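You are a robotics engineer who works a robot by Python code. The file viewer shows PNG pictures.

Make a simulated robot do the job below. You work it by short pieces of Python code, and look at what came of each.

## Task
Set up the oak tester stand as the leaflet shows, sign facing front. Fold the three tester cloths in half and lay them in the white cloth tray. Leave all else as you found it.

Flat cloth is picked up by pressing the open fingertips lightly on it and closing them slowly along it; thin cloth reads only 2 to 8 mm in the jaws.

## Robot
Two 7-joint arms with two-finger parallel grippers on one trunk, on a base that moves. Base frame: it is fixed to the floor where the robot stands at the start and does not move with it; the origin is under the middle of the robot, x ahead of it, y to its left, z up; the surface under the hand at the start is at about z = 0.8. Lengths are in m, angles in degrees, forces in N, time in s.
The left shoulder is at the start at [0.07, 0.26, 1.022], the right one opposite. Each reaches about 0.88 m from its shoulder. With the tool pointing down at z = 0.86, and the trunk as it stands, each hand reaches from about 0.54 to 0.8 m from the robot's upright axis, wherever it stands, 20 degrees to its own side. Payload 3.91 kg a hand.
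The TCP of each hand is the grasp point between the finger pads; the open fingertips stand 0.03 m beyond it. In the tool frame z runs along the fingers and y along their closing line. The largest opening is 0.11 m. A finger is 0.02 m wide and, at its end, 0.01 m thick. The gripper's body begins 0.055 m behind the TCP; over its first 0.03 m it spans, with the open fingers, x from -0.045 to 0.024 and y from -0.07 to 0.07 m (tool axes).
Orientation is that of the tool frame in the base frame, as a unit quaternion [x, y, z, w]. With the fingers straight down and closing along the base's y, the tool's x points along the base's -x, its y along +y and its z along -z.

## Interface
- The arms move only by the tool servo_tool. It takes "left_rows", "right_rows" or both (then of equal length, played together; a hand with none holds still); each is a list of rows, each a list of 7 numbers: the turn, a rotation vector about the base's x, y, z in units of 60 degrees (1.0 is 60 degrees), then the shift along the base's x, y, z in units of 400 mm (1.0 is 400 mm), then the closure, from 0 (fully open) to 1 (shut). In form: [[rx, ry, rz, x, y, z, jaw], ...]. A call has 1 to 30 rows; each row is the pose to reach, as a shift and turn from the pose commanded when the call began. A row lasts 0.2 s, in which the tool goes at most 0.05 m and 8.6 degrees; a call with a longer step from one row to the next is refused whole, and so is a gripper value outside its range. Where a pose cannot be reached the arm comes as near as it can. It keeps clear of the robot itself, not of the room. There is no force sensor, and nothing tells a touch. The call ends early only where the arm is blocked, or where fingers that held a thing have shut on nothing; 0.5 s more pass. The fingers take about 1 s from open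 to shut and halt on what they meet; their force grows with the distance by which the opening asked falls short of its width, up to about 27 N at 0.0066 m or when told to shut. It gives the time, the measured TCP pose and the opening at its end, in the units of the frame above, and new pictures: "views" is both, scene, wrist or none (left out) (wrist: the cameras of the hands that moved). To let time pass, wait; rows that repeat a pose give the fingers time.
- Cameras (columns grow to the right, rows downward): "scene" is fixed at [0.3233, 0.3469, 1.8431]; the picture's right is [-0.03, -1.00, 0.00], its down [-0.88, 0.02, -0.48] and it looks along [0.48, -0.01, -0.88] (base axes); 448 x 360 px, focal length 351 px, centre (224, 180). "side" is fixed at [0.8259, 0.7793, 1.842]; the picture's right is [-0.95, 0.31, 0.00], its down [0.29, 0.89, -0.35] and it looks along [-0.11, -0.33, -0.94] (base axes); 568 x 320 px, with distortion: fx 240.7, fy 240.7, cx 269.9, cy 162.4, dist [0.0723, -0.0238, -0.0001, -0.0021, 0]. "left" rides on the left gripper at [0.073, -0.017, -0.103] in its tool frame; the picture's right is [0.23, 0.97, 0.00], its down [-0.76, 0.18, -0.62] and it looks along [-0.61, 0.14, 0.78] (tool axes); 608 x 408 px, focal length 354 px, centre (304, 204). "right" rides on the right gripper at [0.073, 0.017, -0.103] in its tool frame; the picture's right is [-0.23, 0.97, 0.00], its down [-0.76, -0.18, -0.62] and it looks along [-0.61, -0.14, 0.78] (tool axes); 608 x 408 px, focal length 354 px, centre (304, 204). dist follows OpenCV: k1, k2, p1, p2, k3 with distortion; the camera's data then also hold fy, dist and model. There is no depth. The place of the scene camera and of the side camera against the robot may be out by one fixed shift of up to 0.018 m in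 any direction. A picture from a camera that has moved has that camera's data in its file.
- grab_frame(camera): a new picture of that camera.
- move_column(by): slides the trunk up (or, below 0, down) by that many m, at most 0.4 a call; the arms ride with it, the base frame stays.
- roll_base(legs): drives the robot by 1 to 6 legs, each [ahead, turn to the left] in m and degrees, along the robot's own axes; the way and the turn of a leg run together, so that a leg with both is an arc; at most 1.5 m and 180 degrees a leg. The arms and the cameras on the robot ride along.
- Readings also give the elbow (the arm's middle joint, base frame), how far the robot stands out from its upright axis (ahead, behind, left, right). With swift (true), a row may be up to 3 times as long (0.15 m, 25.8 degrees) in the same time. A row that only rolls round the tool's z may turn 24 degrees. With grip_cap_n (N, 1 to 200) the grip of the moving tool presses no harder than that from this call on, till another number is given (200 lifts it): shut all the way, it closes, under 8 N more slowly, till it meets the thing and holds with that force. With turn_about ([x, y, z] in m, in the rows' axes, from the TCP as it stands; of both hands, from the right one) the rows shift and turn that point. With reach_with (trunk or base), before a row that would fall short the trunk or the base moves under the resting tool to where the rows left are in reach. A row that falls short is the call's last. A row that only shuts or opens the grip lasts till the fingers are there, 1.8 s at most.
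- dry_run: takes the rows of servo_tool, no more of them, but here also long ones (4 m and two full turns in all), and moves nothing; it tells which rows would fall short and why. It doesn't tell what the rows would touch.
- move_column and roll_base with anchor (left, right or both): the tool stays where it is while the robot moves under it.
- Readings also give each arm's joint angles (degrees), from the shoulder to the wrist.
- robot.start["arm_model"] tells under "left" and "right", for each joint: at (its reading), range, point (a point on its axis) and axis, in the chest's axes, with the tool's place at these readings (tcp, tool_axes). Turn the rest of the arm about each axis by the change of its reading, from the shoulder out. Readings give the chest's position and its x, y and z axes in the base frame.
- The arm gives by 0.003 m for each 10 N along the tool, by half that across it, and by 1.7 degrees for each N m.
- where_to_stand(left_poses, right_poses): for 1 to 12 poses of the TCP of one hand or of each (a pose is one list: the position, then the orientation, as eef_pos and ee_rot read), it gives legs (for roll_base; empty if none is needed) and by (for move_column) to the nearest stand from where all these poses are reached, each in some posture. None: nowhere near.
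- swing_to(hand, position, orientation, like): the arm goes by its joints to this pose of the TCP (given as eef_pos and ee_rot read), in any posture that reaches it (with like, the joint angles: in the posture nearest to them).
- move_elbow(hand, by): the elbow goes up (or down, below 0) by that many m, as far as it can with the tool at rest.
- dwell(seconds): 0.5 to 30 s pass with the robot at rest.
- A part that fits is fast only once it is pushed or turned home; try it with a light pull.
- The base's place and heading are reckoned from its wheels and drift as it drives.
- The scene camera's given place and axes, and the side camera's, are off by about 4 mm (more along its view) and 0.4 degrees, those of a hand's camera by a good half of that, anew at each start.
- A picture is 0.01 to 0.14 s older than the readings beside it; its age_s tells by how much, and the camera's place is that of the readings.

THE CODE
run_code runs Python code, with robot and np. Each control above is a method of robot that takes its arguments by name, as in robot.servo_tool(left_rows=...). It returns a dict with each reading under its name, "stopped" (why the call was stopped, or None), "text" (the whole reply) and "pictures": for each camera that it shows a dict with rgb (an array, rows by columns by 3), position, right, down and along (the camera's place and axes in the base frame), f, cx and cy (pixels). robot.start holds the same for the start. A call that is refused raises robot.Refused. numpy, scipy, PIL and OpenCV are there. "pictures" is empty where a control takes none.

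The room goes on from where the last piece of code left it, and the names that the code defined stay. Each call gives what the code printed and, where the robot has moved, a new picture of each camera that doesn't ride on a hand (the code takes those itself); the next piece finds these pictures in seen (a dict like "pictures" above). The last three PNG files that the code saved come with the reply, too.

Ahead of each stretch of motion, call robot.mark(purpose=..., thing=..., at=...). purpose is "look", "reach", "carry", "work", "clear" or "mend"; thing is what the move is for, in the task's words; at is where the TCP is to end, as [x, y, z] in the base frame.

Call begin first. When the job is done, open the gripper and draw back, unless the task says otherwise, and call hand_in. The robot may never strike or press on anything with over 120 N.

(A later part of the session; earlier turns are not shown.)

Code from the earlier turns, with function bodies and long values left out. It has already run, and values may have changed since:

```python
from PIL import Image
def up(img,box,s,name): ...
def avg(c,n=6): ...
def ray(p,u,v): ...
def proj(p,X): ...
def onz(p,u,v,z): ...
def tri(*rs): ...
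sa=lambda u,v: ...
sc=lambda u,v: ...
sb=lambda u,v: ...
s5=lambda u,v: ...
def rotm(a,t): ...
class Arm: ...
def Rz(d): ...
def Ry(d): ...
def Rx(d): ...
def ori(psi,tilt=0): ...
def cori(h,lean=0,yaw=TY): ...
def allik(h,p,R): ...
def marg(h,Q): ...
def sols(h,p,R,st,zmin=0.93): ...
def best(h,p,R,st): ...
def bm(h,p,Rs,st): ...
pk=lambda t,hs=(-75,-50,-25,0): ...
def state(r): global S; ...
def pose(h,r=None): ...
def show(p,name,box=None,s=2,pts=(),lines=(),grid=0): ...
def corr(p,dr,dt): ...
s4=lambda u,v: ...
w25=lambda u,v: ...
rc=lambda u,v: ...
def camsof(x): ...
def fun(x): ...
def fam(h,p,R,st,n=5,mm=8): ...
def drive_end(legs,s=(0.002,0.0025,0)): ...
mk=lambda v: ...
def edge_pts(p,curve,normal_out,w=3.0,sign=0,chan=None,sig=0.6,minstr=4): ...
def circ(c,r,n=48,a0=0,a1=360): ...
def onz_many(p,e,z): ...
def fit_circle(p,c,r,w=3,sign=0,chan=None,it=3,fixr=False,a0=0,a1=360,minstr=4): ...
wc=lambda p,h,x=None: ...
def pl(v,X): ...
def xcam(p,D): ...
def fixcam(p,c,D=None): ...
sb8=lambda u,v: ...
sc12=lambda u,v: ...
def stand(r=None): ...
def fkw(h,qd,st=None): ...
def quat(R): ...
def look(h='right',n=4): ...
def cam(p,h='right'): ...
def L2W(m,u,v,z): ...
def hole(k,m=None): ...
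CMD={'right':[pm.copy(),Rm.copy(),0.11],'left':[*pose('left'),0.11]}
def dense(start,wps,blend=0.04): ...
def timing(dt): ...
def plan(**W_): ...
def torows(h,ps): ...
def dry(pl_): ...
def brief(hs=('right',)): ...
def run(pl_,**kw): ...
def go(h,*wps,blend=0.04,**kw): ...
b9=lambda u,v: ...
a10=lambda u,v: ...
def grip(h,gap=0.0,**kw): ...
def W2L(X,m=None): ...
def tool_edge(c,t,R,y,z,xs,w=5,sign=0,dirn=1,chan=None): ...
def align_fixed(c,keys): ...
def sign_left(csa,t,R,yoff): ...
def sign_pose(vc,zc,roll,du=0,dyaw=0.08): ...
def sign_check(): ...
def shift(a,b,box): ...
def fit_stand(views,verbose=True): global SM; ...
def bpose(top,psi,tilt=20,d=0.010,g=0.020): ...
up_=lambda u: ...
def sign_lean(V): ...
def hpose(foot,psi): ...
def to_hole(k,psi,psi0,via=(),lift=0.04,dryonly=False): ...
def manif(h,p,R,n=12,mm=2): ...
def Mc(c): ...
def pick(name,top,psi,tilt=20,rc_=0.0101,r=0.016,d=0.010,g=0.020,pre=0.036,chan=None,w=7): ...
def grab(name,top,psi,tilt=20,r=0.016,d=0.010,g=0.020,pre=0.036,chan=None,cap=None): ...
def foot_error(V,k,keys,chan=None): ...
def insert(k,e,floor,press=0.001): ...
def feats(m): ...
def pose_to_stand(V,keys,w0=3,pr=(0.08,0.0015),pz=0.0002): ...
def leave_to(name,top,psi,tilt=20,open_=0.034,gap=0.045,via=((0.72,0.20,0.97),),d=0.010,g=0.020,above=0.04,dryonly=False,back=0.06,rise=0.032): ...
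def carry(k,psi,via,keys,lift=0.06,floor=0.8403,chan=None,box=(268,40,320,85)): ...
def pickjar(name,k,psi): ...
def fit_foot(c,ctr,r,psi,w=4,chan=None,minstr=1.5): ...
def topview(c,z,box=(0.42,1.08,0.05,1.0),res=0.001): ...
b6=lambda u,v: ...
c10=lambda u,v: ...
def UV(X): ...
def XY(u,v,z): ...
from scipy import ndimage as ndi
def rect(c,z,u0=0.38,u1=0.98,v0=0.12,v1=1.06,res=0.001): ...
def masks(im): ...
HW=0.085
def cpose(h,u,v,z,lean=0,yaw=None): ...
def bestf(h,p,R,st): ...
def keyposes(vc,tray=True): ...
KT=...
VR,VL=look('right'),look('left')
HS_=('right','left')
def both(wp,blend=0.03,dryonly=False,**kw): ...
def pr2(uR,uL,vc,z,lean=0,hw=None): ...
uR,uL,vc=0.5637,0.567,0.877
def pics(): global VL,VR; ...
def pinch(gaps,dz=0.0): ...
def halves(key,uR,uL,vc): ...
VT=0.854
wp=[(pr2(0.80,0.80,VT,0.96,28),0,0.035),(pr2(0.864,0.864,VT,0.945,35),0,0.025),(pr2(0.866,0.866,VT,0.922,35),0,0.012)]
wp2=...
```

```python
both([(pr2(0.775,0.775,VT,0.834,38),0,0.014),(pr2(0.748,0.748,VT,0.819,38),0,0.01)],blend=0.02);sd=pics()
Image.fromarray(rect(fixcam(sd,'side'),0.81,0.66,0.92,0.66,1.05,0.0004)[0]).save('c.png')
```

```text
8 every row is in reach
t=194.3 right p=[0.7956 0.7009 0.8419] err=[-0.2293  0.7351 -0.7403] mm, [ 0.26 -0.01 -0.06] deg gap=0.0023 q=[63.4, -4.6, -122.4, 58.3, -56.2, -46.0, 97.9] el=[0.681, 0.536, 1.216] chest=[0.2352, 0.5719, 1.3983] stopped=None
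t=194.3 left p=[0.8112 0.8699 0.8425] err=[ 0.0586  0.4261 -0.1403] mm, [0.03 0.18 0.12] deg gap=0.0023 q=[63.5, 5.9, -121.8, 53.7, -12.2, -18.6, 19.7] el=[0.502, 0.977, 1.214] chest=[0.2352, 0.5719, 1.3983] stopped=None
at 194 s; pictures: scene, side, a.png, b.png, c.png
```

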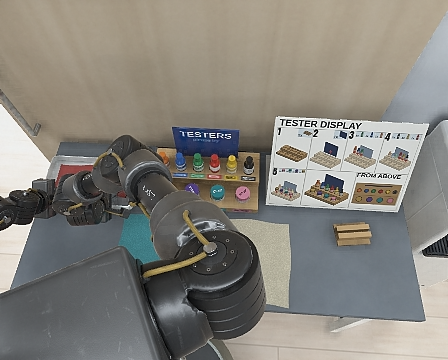

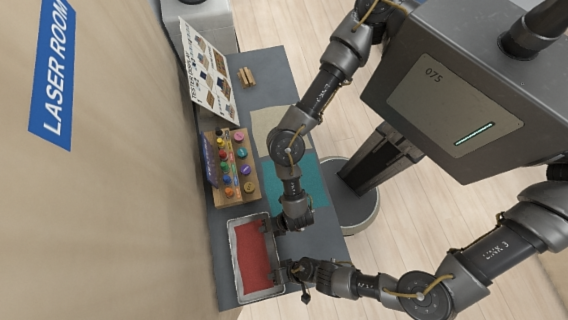

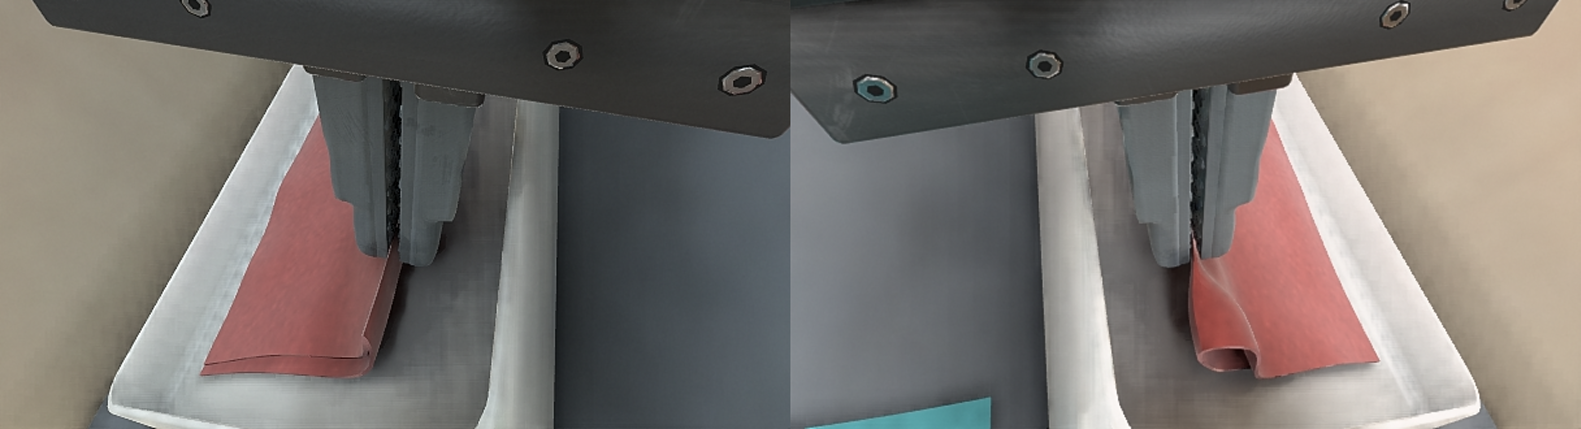

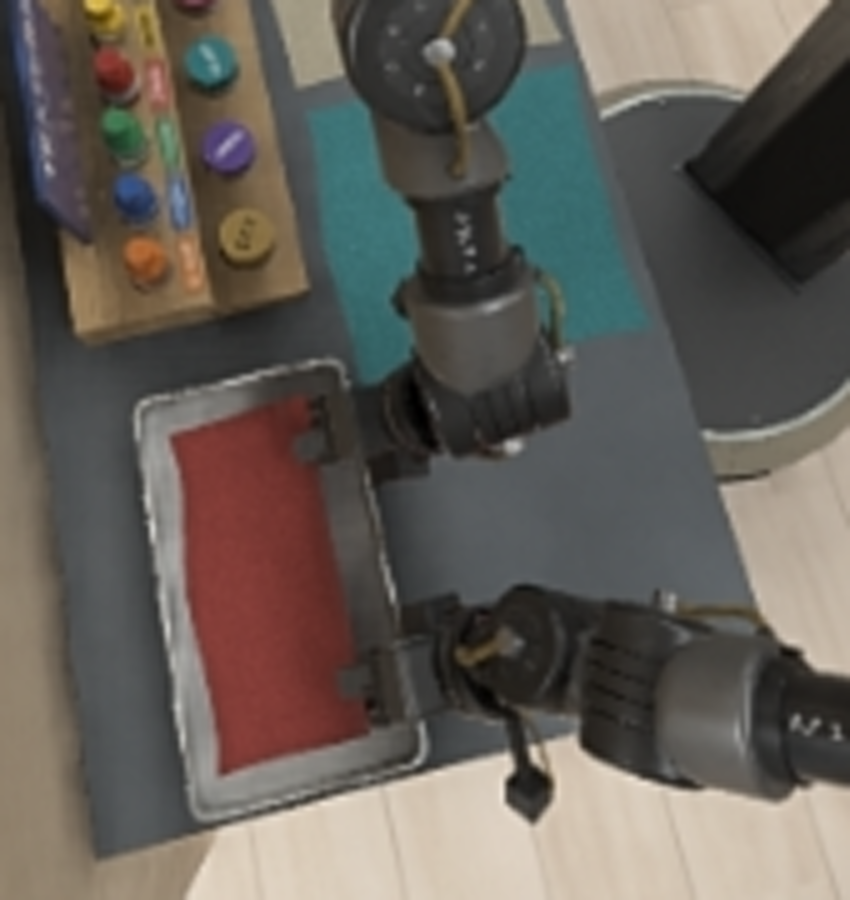

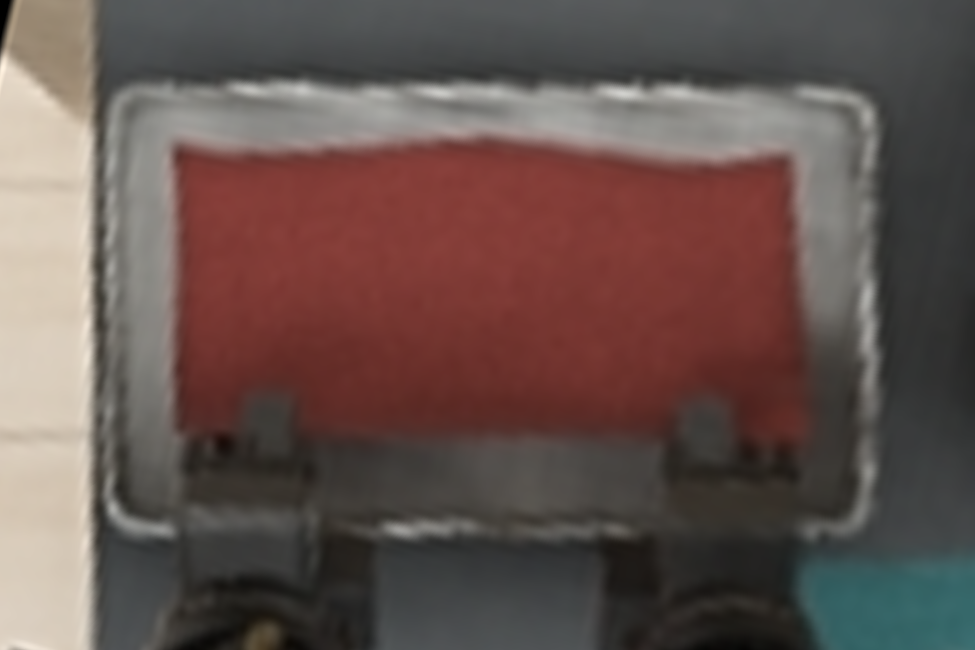

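```python
def release(u,z,lean,vc,name):
    n=np.array([np.cos(np.radians(lean)),np.sin(np.radians(lean))]);b=np.array([-n[1],n[0]])
    a=np.array([u,z])+0.007*n;c_=a+0.045*b
    robot.mark(purpose='clear',thing=name,at=cpose('right',c_[0],vc-HW,c_[1],lean)[0].tolist())
    m=np.array([u,z])+0.002*n
    ps={h:[(*cpose(h,*pr2(q[0],q[0],vc,q[1],lean)[h]),g) for q,g in ((m,0.016),(a,0.018),(a+0.004*b,0.018),(a+0.014*b,0.018),(a+0.028*b,0.018),(a+0.04*b,0.018),(c_,0.018))] for h in HS_}
    run(ps)
release(0.748,0.819,38,VT,'red cloth')
sd=pics();Image.fromarray(rect(fixcam(sd,'side'),0.81,0.66,0.92,0.66,1.05,0.0004)[0]).save('c.png')
vc=0.604
for lift in ([(pr2(0.57,0.572,vc,0.93,4),0,0.05),(pr2(0.64,0.64,0.75,0.965,12),0,0.05)],[(pr2(0.585,0.587,vc+0.01,0.90,10),0,0.05),(pr2(0.64,0.64,0.72,0.96,20),0,0.05)]):
    both([(pr2(0.62,0.62,0.75,0.88,15),0.05,0.05),(pr2(0.563,0.567,vc,0.86),0.05,0.05),(pr2(0.563,0.567,vc,0.80),0.05,0.05)]+lift+[(pr2(0.80,0.80,VT,0.96,28),0,0.05)],dryonly=True)
```

```text
t=196.0 right p=[0.7734 0.7022 0.8823] err=[-0.3308  0.0365 -0.1104] mm, [ 0.26 -0.01 -0.06] deg gap=0.0182 q=[65.9, -3.1, -116.6, 68.6, -68.9, -50.8, 107.3] el=[0.693, 0.532, 1.232] chest=[0.235, 0.5718, 1.3983] stopped=None
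t=196.0 left p=[0.789  0.872  0.8825] err=[-0.0429  0.5275  0.0896] mm, [0.03 0.18 0.12] deg gap=0.0182 q=[68.4, 12.2, -120.2, 69.7, -15.4, -26.6, 21.4] el=[0.496, 1.02, 1.245] chest=[0.235, 0.5718, 1.3983] stopped=None
18 every row is in reach
18 every row is in reach
at 196 s; pictures: scene, side, a.png, b.png, c.png
```

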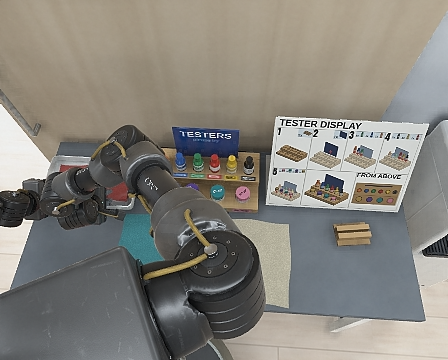

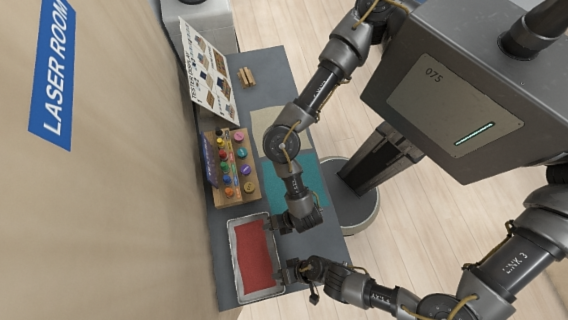

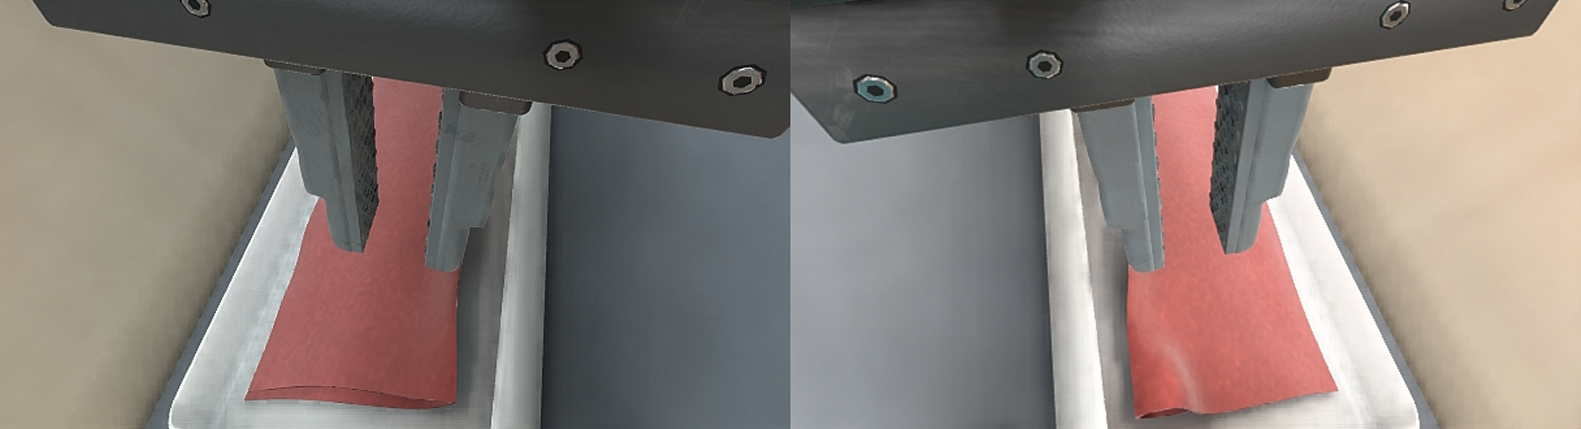

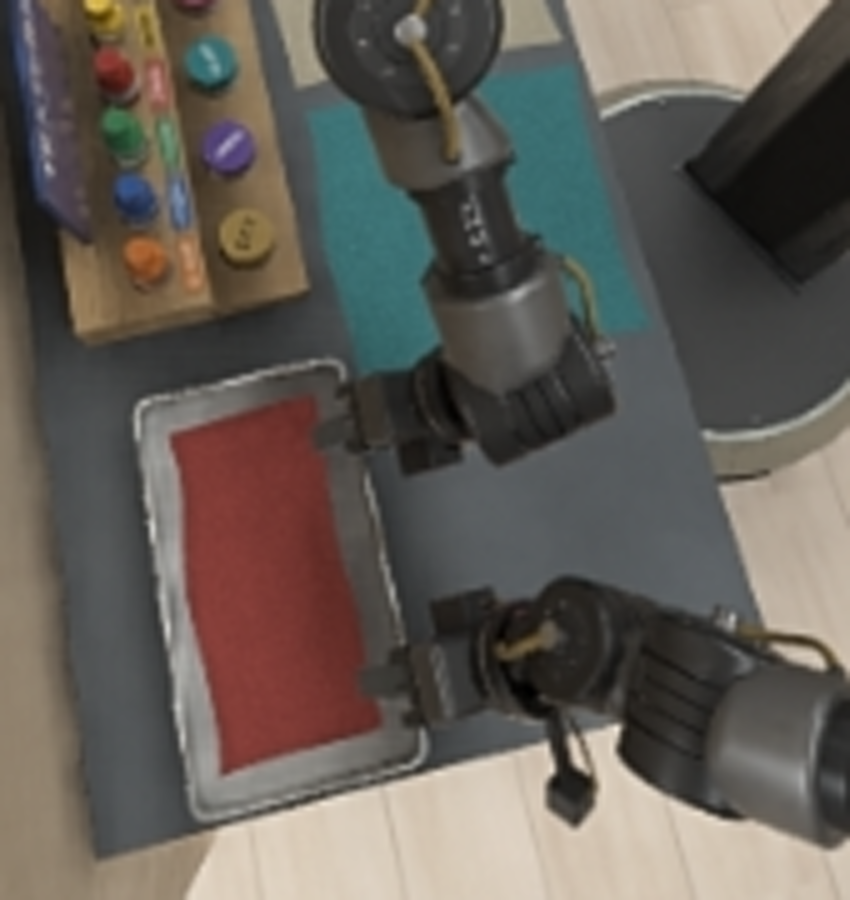

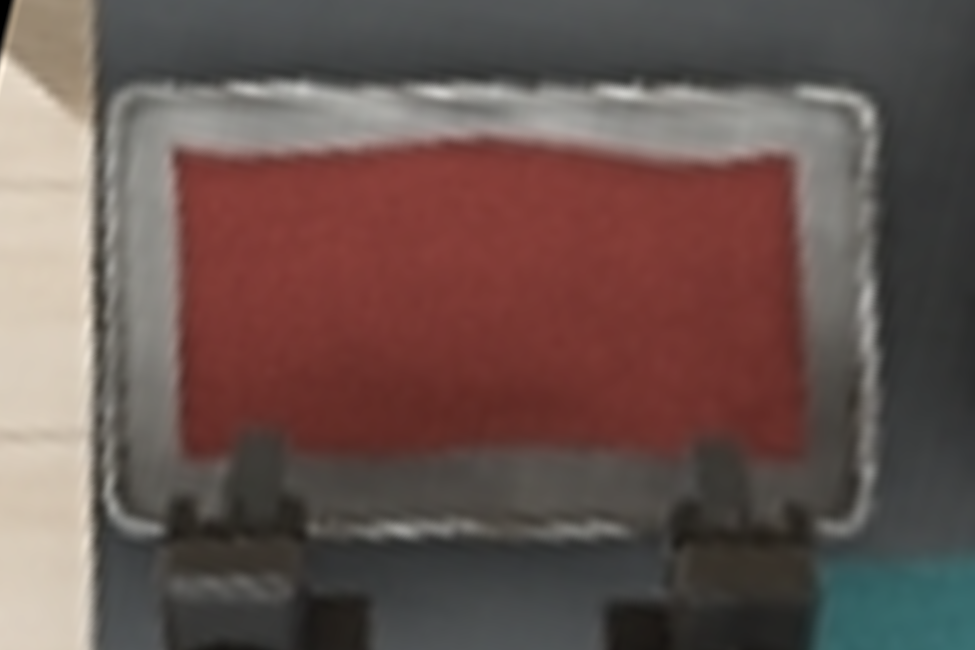

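```python
vc=0.604
robot.mark(purpose='reach',thing='teal cloth',at=cpose('right',0.562,vc-HW,0.802)[0].tolist())
both([(pr2(0.63,0.63,0.77,0.885,18),0.04,0.04),(pr2(0.562,0.566,vc,0.865),0.05,0.04)],blend=0.06)
pics()
ims=[rect(cam(V_,h),0.8022,0.4,0.75,vc-0.175,vc+0.175,0.0005)[0] for V_,h in ((VL,'left'),(VR,'right'))]
Image.fromarray(np.hstack(ims)).save('c.png')
halves('teal',0.562,0.566,vc)
```

```text
9 every row is in reach
t=198.5 right p=[0.6063 0.4665 0.8948] err=[-0.1624  0.2294 -0.2   ] mm, [-0.08 -0.08 -0.1 ] deg gap=0.0498 q=[67.6, 34.1, -121.1, 121.1, -59.6, -37.8, 109.7] el=[0.747, 0.296, 1.259] chest=[0.2353, 0.5717, 1.3982] stopped=None
t=198.5 left p=[0.626  0.6356 0.895 ] err=[0.2418 0.3806 0.    ] mm, [ 0.   -0.    0.22] deg gap=0.049 q=[66.8, -16.2, -111.1, 70.3, -69.1, -16.2, 60.3] el=[0.549, 0.839, 1.248] chest=[0.2353, 0.5717, 1.3982] stopped=None
right far,near [(np.float64(0.124), np.float64(0.119)), (np.float64(0.1245), np.float64(0.12)), (np.float64(0.1265), np.float64(0.1175))]
left far,near [(np.float64(0.125), np.float64(0.1215)), (np.float64(0.125), np.float64(0.122)), (np.float64(0.1245), np.float64(0.1235))]
at 198 s; pictures: scene, side, a.png, b.png, c.png
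```

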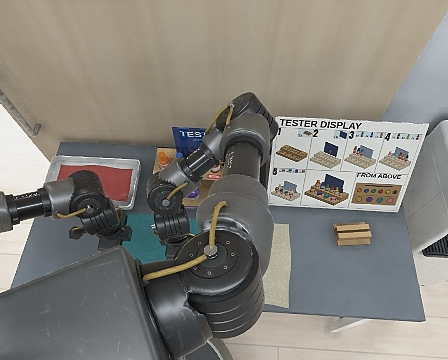

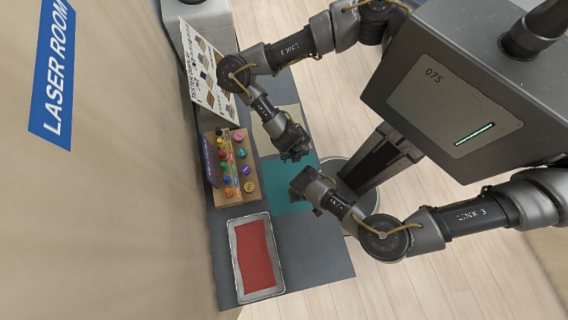

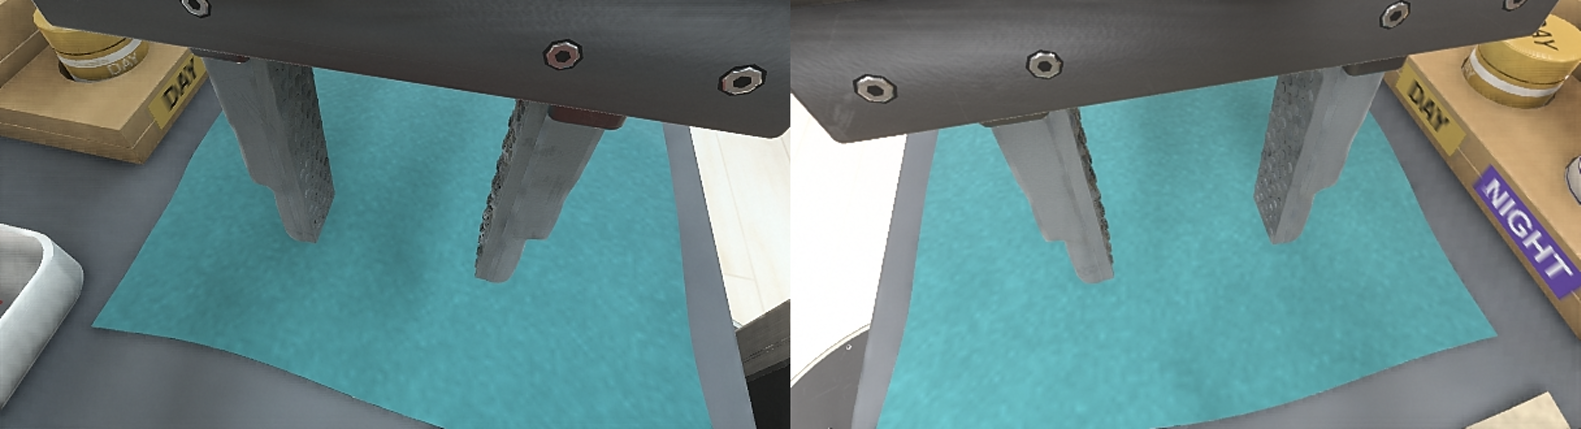

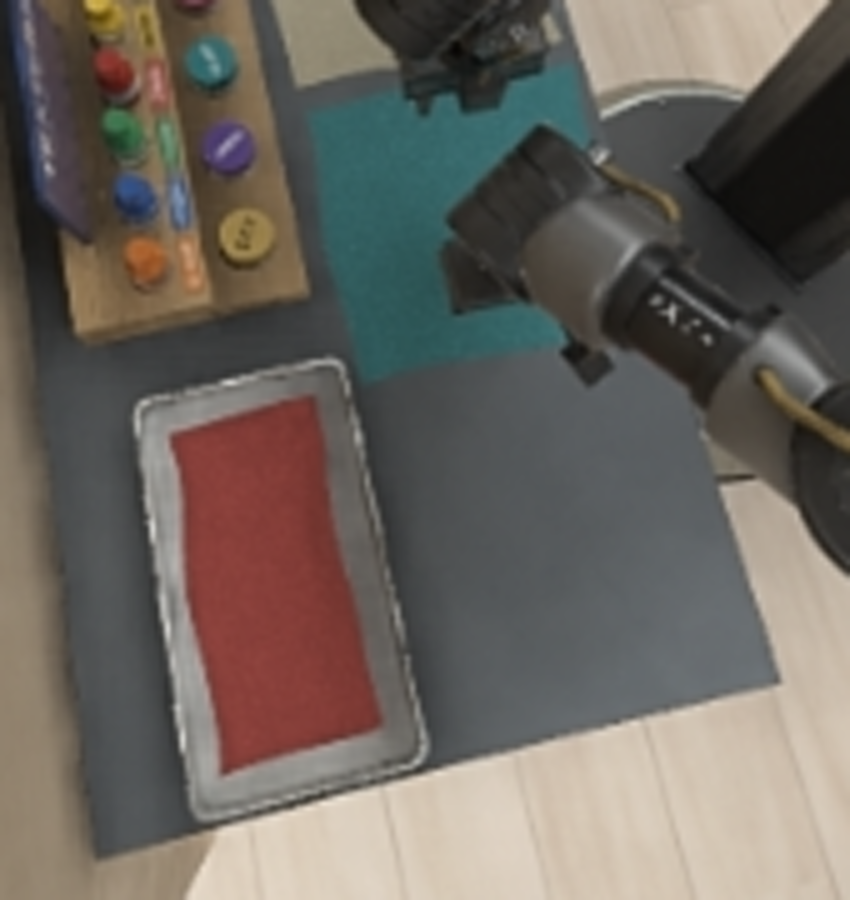

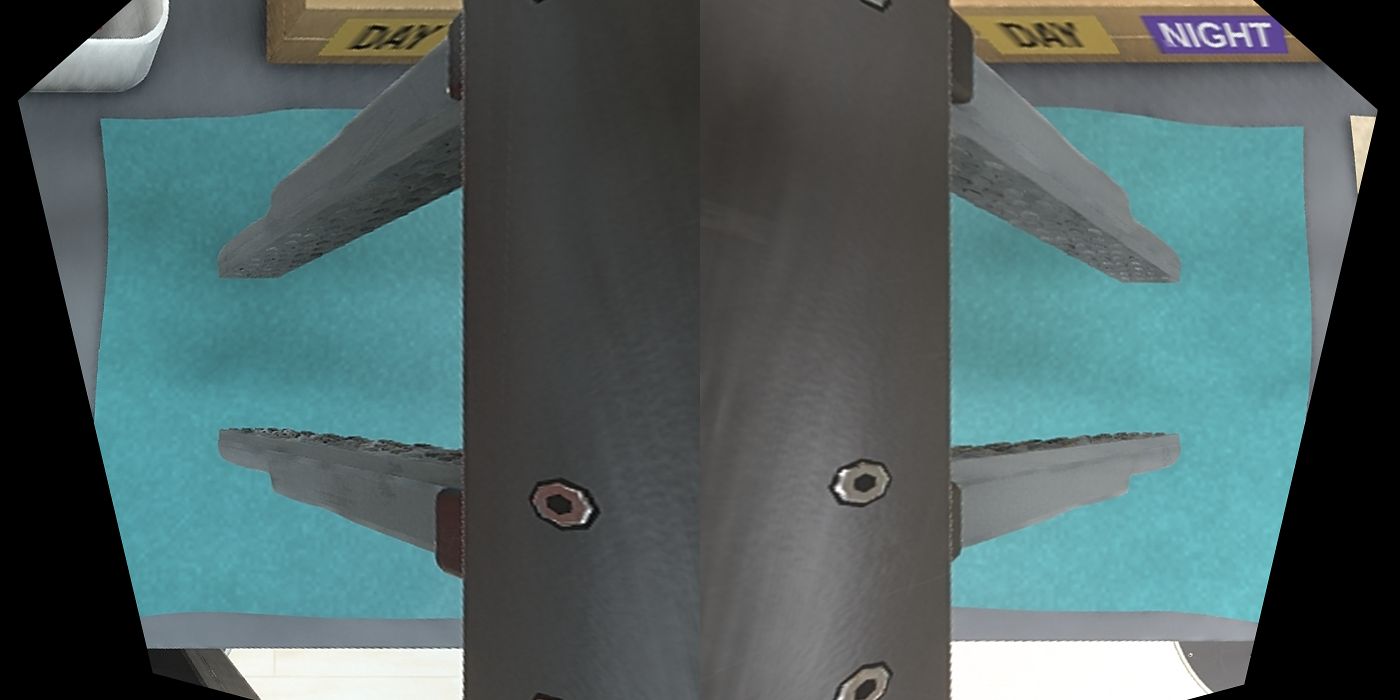

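```python
uR,uL=0.565,0.568
liftT=[(pr2(uR,uL,vc,0.83),0,0.015),(pr2(uR+0.012,uL+0.012,vc+0.005,0.915,6),0,0.028),(pr2(0.65,0.651,0.75,0.962,16),0,0.03),(pr2(0.79,0.79,VT,0.962,28),0,0.033)]
assert both([(pr2(uR,uL,vc,0.80),0.05,0.05)]+liftT,blend=0.05,dryonly=True)
both([(pr2(uR,uL,vc,0.814),0.05,0.03),(pr2(uR,uL,vc,0.7997),0.05,0.006)],blend=0.005)
dz=[pose(h)[0][2]-CMD[h][0][2] for h in HS_];print(dz);assert all(0.0004<d<0.004 for d in dz)
robot.mark(purpose='work',thing='teal cloth',at=CMD['right'][0].tolist())
pinch([0.046,0.042,0.038,0.034,0.030,0.026,0.022,0.018,0.014,0.010,0.005,0.0,0.0],float(np.mean(dz))-0.0019)
pics();halves('teal',uR,uL,vc)
```

```text
18 every row is in reach
6 every row is in reach
t=199.9 right p=[0.6088 0.4665 0.8313] err=[-0.6502  0.4996  1.6   ] mm, [-0.01 -0.16 -0.02] deg gap=0.0498 q=[60.3, 33.3, -121.6, 108.9, -49.3, -37.9, 96.4] el=[0.729, 0.293, 1.221] chest=[0.2342, 0.5711, 1.3987] stopped=None
t=199.9 left p=[0.6276 0.6351 0.8312] err=[-0.1501  0.0608  1.5   ] mm, [-0.01 -0.16  0.22] deg gap=0.049 q=[59.8, -18.8, -116.4, 56.5, -61.3, -15.3, 50.6] el=[0.529, 0.814, 1.211] chest=[0.2342, 0.5711, 1.3987] stopped=None
[np.float64(0.0016000000000000458), np.float64(0.0015000000000000568)]
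t=204.9 right p=[0.6091 0.4666 0.8312] err=[-0.3502  0.5996  1.85  ] mm, [ 0.16 -0.01 -0.1 ] deg gap=0.0023 q=[60.2, 33.6, -121.3, 109.0, -49.1, -37.9, 96.0] el=[0.728, 0.292, 1.221] chest=[0.2343, 0.5712, 1.3984] stopped=None
t=204.9 left p=[0.6275 0.6347 0.8312] err=[-0.2501 -0.3392  1.85  ] mm, [-0.01 -0.16 -0.35] deg gap=0.0023 q=[59.9, -18.8, -116.5, 56.8, -61.2, -15.5, 50.3] el=[0.529, 0.815, 1.211] chest=[0.2343, 0.5712, 1.3984] stopped=None
right far,near [(np.float64(0.1035), np.float64(0.1045)), (np.float64(0.104), np.float64(0.102)), (np.float64(0.1065), np.float64(0.1005))]
left far,near [(np.float64(0.108), np.float64(0.1055)), (np.float64(0.1075), np.float64(0.106)), (np.float64(0.107), np.float64(0.1085))]
at 205 s; pictures: scene, side, a.png, b.png
```

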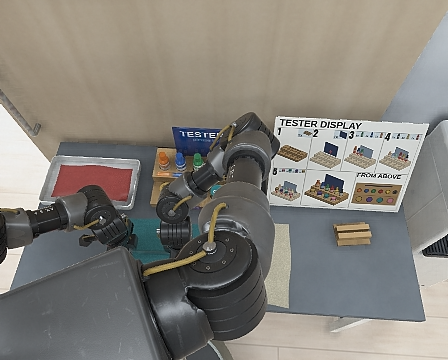

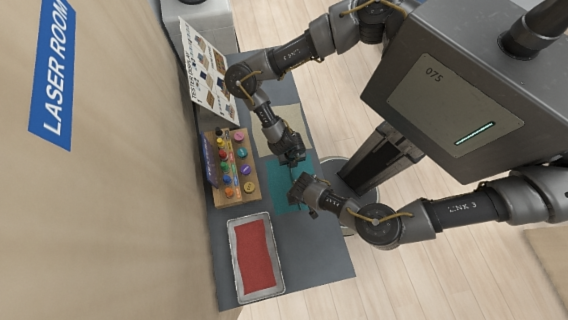

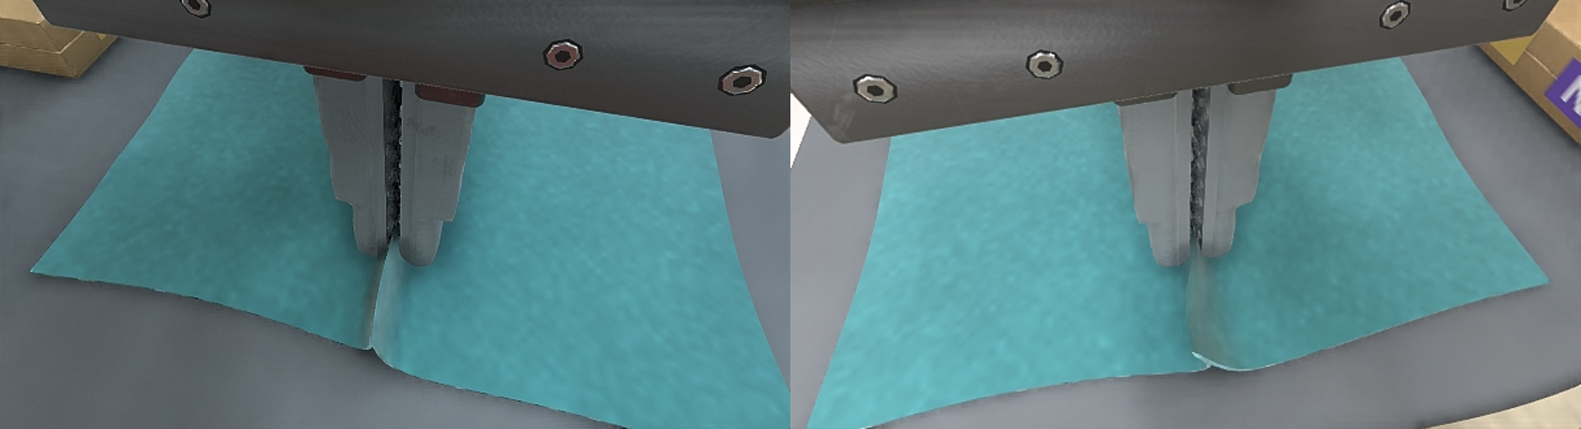

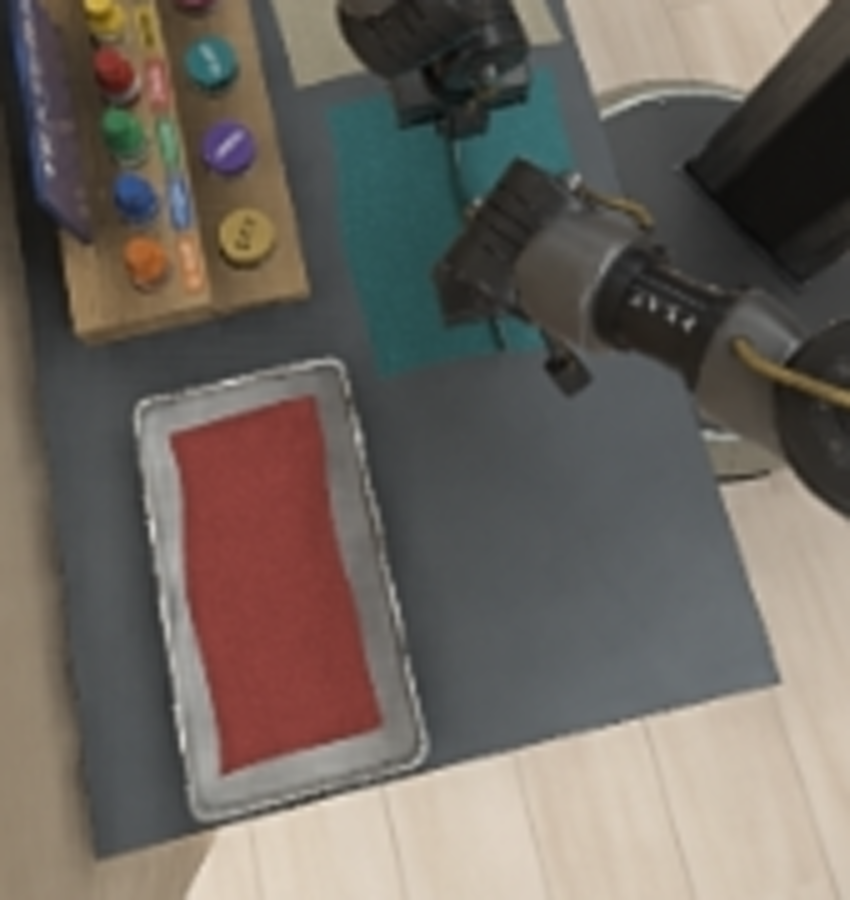

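```python
robot.mark(purpose='carry',thing='teal cloth',at=cpose('right',0.748,VT-HW,0.826,38)[0].tolist())
both(liftT+[(pr2(0.862,0.862,VT,0.948,35),0,0.022),(pr2(0.864,0.864,VT,0.927,35),0,0.012)],blend=0.04);pics();
```

```text
22 every row is in reach
t=210.2 right p=[0.9125 0.6896 0.9513] err=[-0.1153 -0.003  -0.2746] mm, [ 0.13  0.23 -0.06] deg gap=0.0023 q=[80.0, 1.0, -125.6, 59.7, -55.2, -26.7, 92.5] el=[0.734, 0.517, 1.315] chest=[0.2353, 0.5714, 1.3987] stopped=None
t=210.2 left p=[0.9277 0.8591 0.9512] err=[-0.2273  0.188  -0.3746] mm, [-0.03  0.08 -0.11] deg gap=0.0023 q=[69.2, -16.0, -134.9, 11.5, -23.5, 16.1, 31.1] el=[0.55, 0.848, 1.251] chest=[0.2353, 0.5714, 1.3987] stopped=None
at 211 s; pictures: scene, side, a.png, b.png
```

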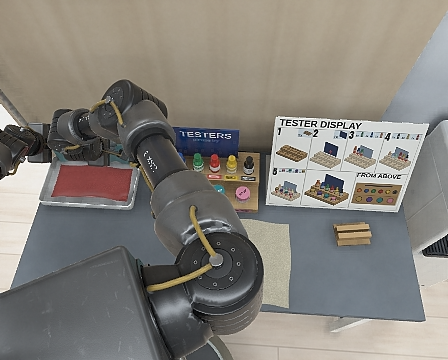

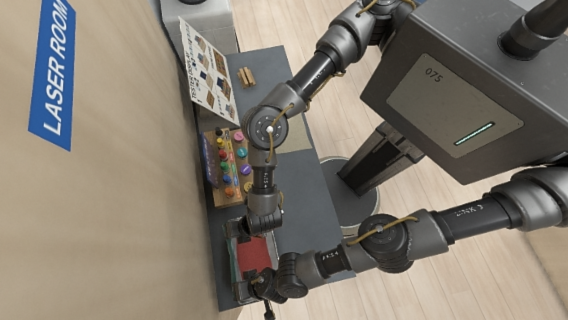

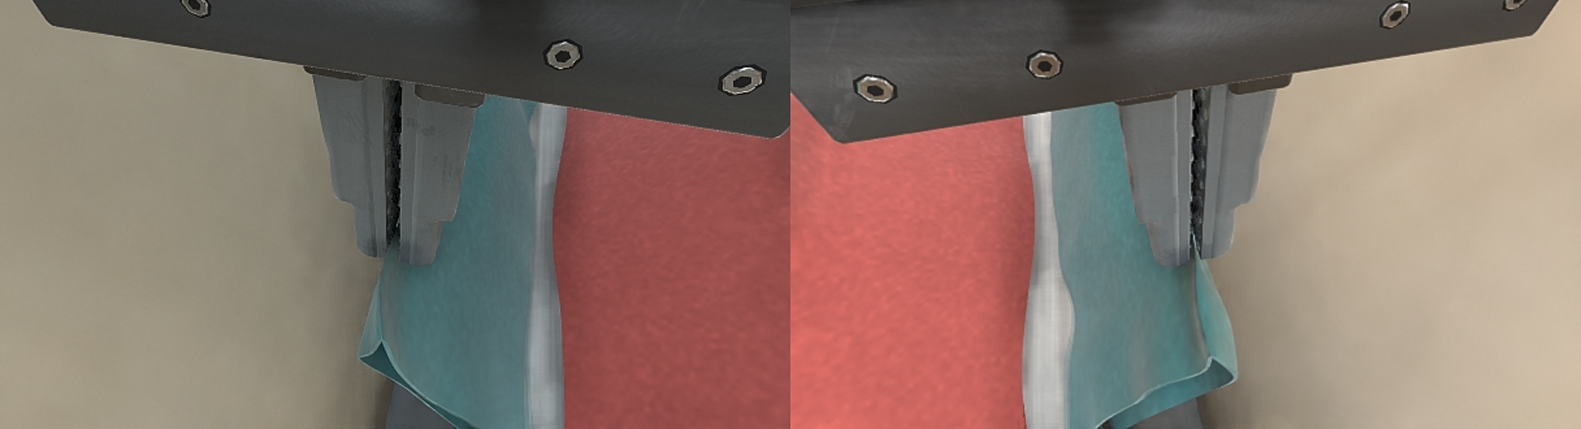

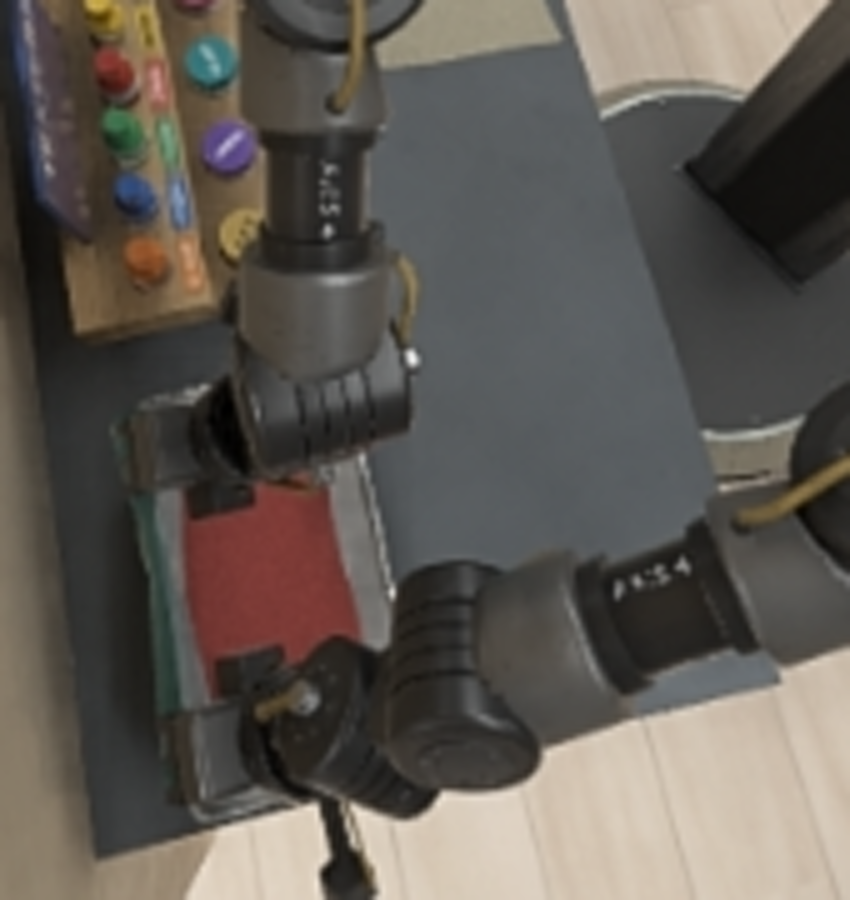

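```python
both([(pr2(0.840,0.840,VT,0.908,35),0,0.012),(pr2(0.775,0.775,VT,0.840,38),0,0.014),(pr2(0.749,0.749,VT,0.825,38),0,0.01)],blend=0.02);sd=pics()
Image.fromarray(rect(fixcam(sd,'side'),0.81,0.66,0.92,0.66,1.05,0.0004)[0]).save('c.png')
```

```text
14 every row is in reach
t=214.5 right p=[0.7969 0.6999 0.8486] err=[ 0.0747 -0.1748 -0.0403] mm, [-0.12 -0.25  0.25] deg gap=0.0023 q=[64.7, -4.7, -123.6, 59.8, -57.4, -45.3, 99.9] el=[0.684, 0.538, 1.223] chest=[0.2351, 0.5719, 1.3982] stopped=None
t=214.5 left p=[0.8121 0.8694 0.8485] err=[-0.0373  0.0162 -0.1403] mm, [ 0.02 -0.08 -0.14] deg gap=0.0023 q=[60.1, 8.6, -110.4, 54.9, -14.9, -21.3, 9.3] el=[0.487, 0.988, 1.2] chest=[0.2351, 0.5719, 1.3982] stopped=None
at 215 s; pictures: scene, side, a.png, b.png, c.png
```

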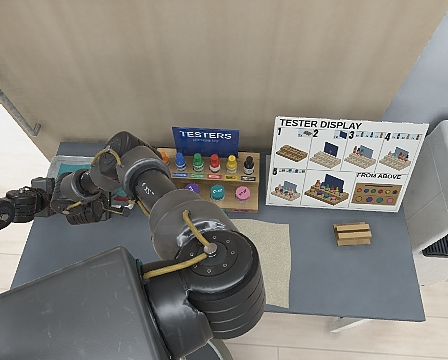

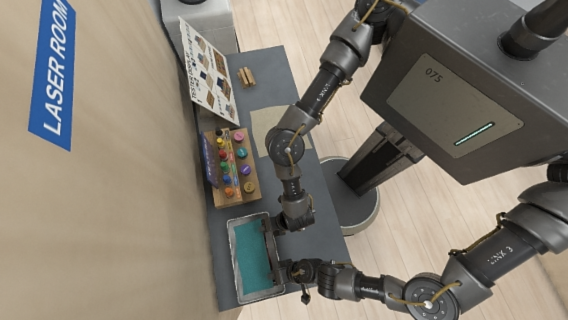

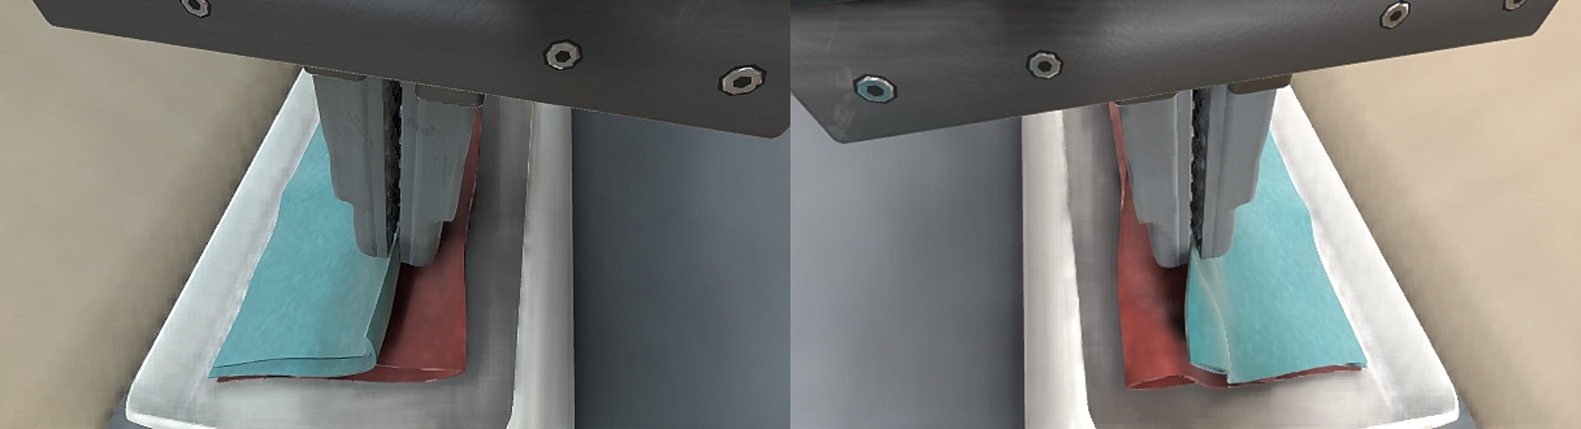

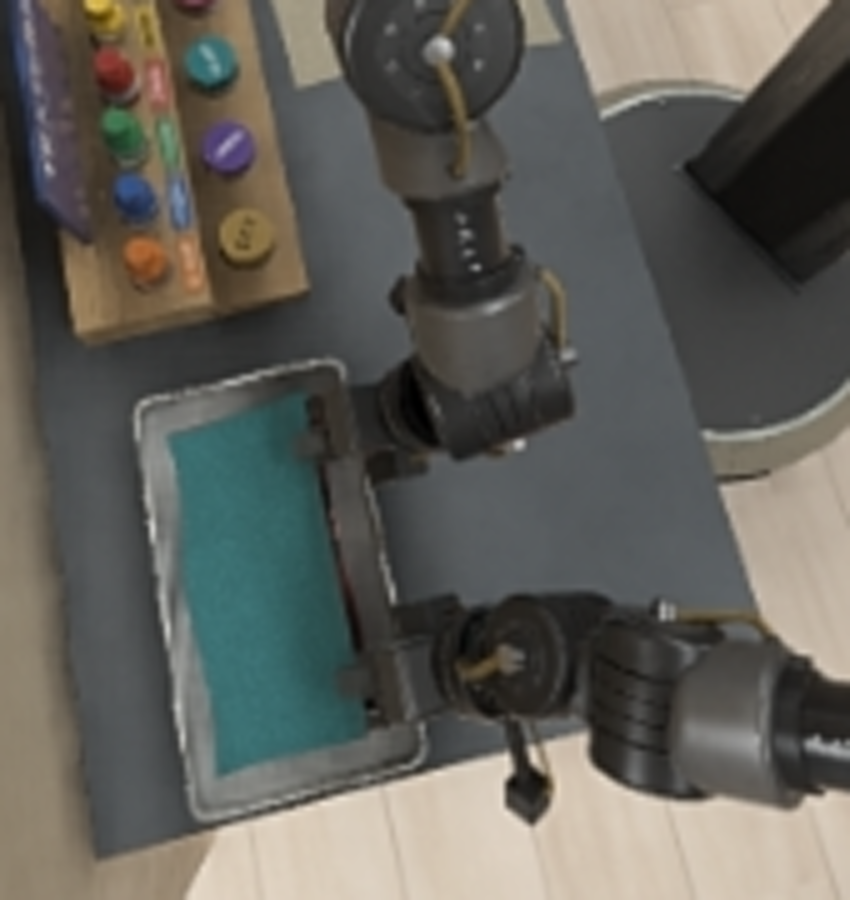

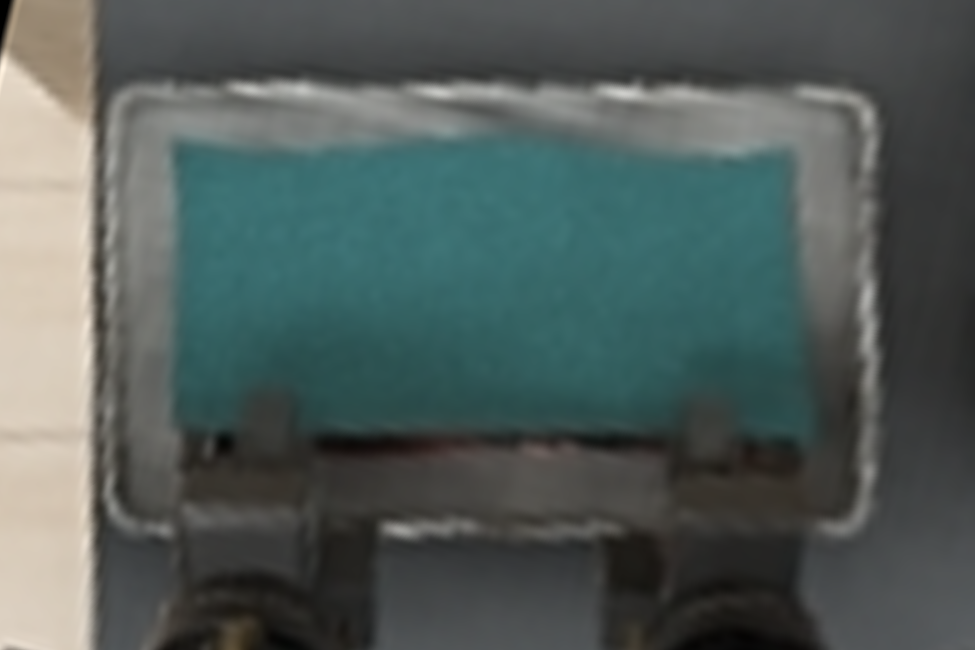

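```python
release(0.749,0.825,38,VT,'teal cloth')
sd=pics();Image.fromarray(rect(fixcam(sd,'side'),0.81,0.66,0.92,0.66,1.05,0.0004)[0]).save('c.png')
cur=stand();vb=0.33
for hd in (-10,-15,-20,-25,-30,-35):
    st=(cur[0],cur[1],hd,cur[3]);o=[]
    for z,lean,du_ in ((0.802,0,0),(0.87,0,0),(0.93,3,0.0),(0.98,8,0.0)):
        o.append([bestf(h,*cpose(h,0.566+du_,vb+s_*HW,z,lean),st)[0] for h,s_ in (('right',-1),('left',1))])
    print(hd,o)
for hd in (10,14,18,22): print('tray',hd,[bestf(*k,(cur[0],cur[1],hd,cur[3]))[0] for k in KT])
```

```text
t=216.4 right p=[0.7747 0.7017 0.8882] err=[-0.0268 -0.3734 -0.2104] mm, [-0.08 -0.07  0.17] deg gap=0.0182 q=[67.8, -4.0, -119.5, 69.8, -69.4, -48.4, 110.3] el=[0.695, 0.538, 1.243] chest=[0.2353, 0.5717, 1.3985] stopped=None
t=216.4 left p=[0.7902 0.8718 0.8881] err=[ 0.1612  0.4176 -0.3104] mm, [ 0.2  -0.11 -0.16] deg gap=0.0182 q=[63.7, 15.1, -108.6, 70.4, -18.7, -29.1, 11.7] el=[0.478, 1.03, 1.224] chest=[0.2353, 0.5717, 1.3985] stopped=None
-10 [[33, 2], [26, 1], [25, 3], [18, 2]]
-15 [[33, 6], [27, 6], [22, 6], [17, 3]]
-20 [[31, 11], [25, 10], [26, 9], [25, 8]]
-25 [[30, 16], [27, 15], [25, 14], [25, 10]]
-30 [[29, 20], [27, 19], [25, 18], [26, 14]]
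-35 [[29, 24], [26, 23], [26, 22], [27, 17]]
tray 10 [14, 15, 16, 33, 38, 51]
tray 14 [14, 21, 21, 32, 30, 45]
tray 18 [18, 26, 26, 33, 21, 39]
tray 22 [19, 31, 31, 33, 11, 33]
at 216 s; pictures: scene, side, a.png, b.png, c.png
```

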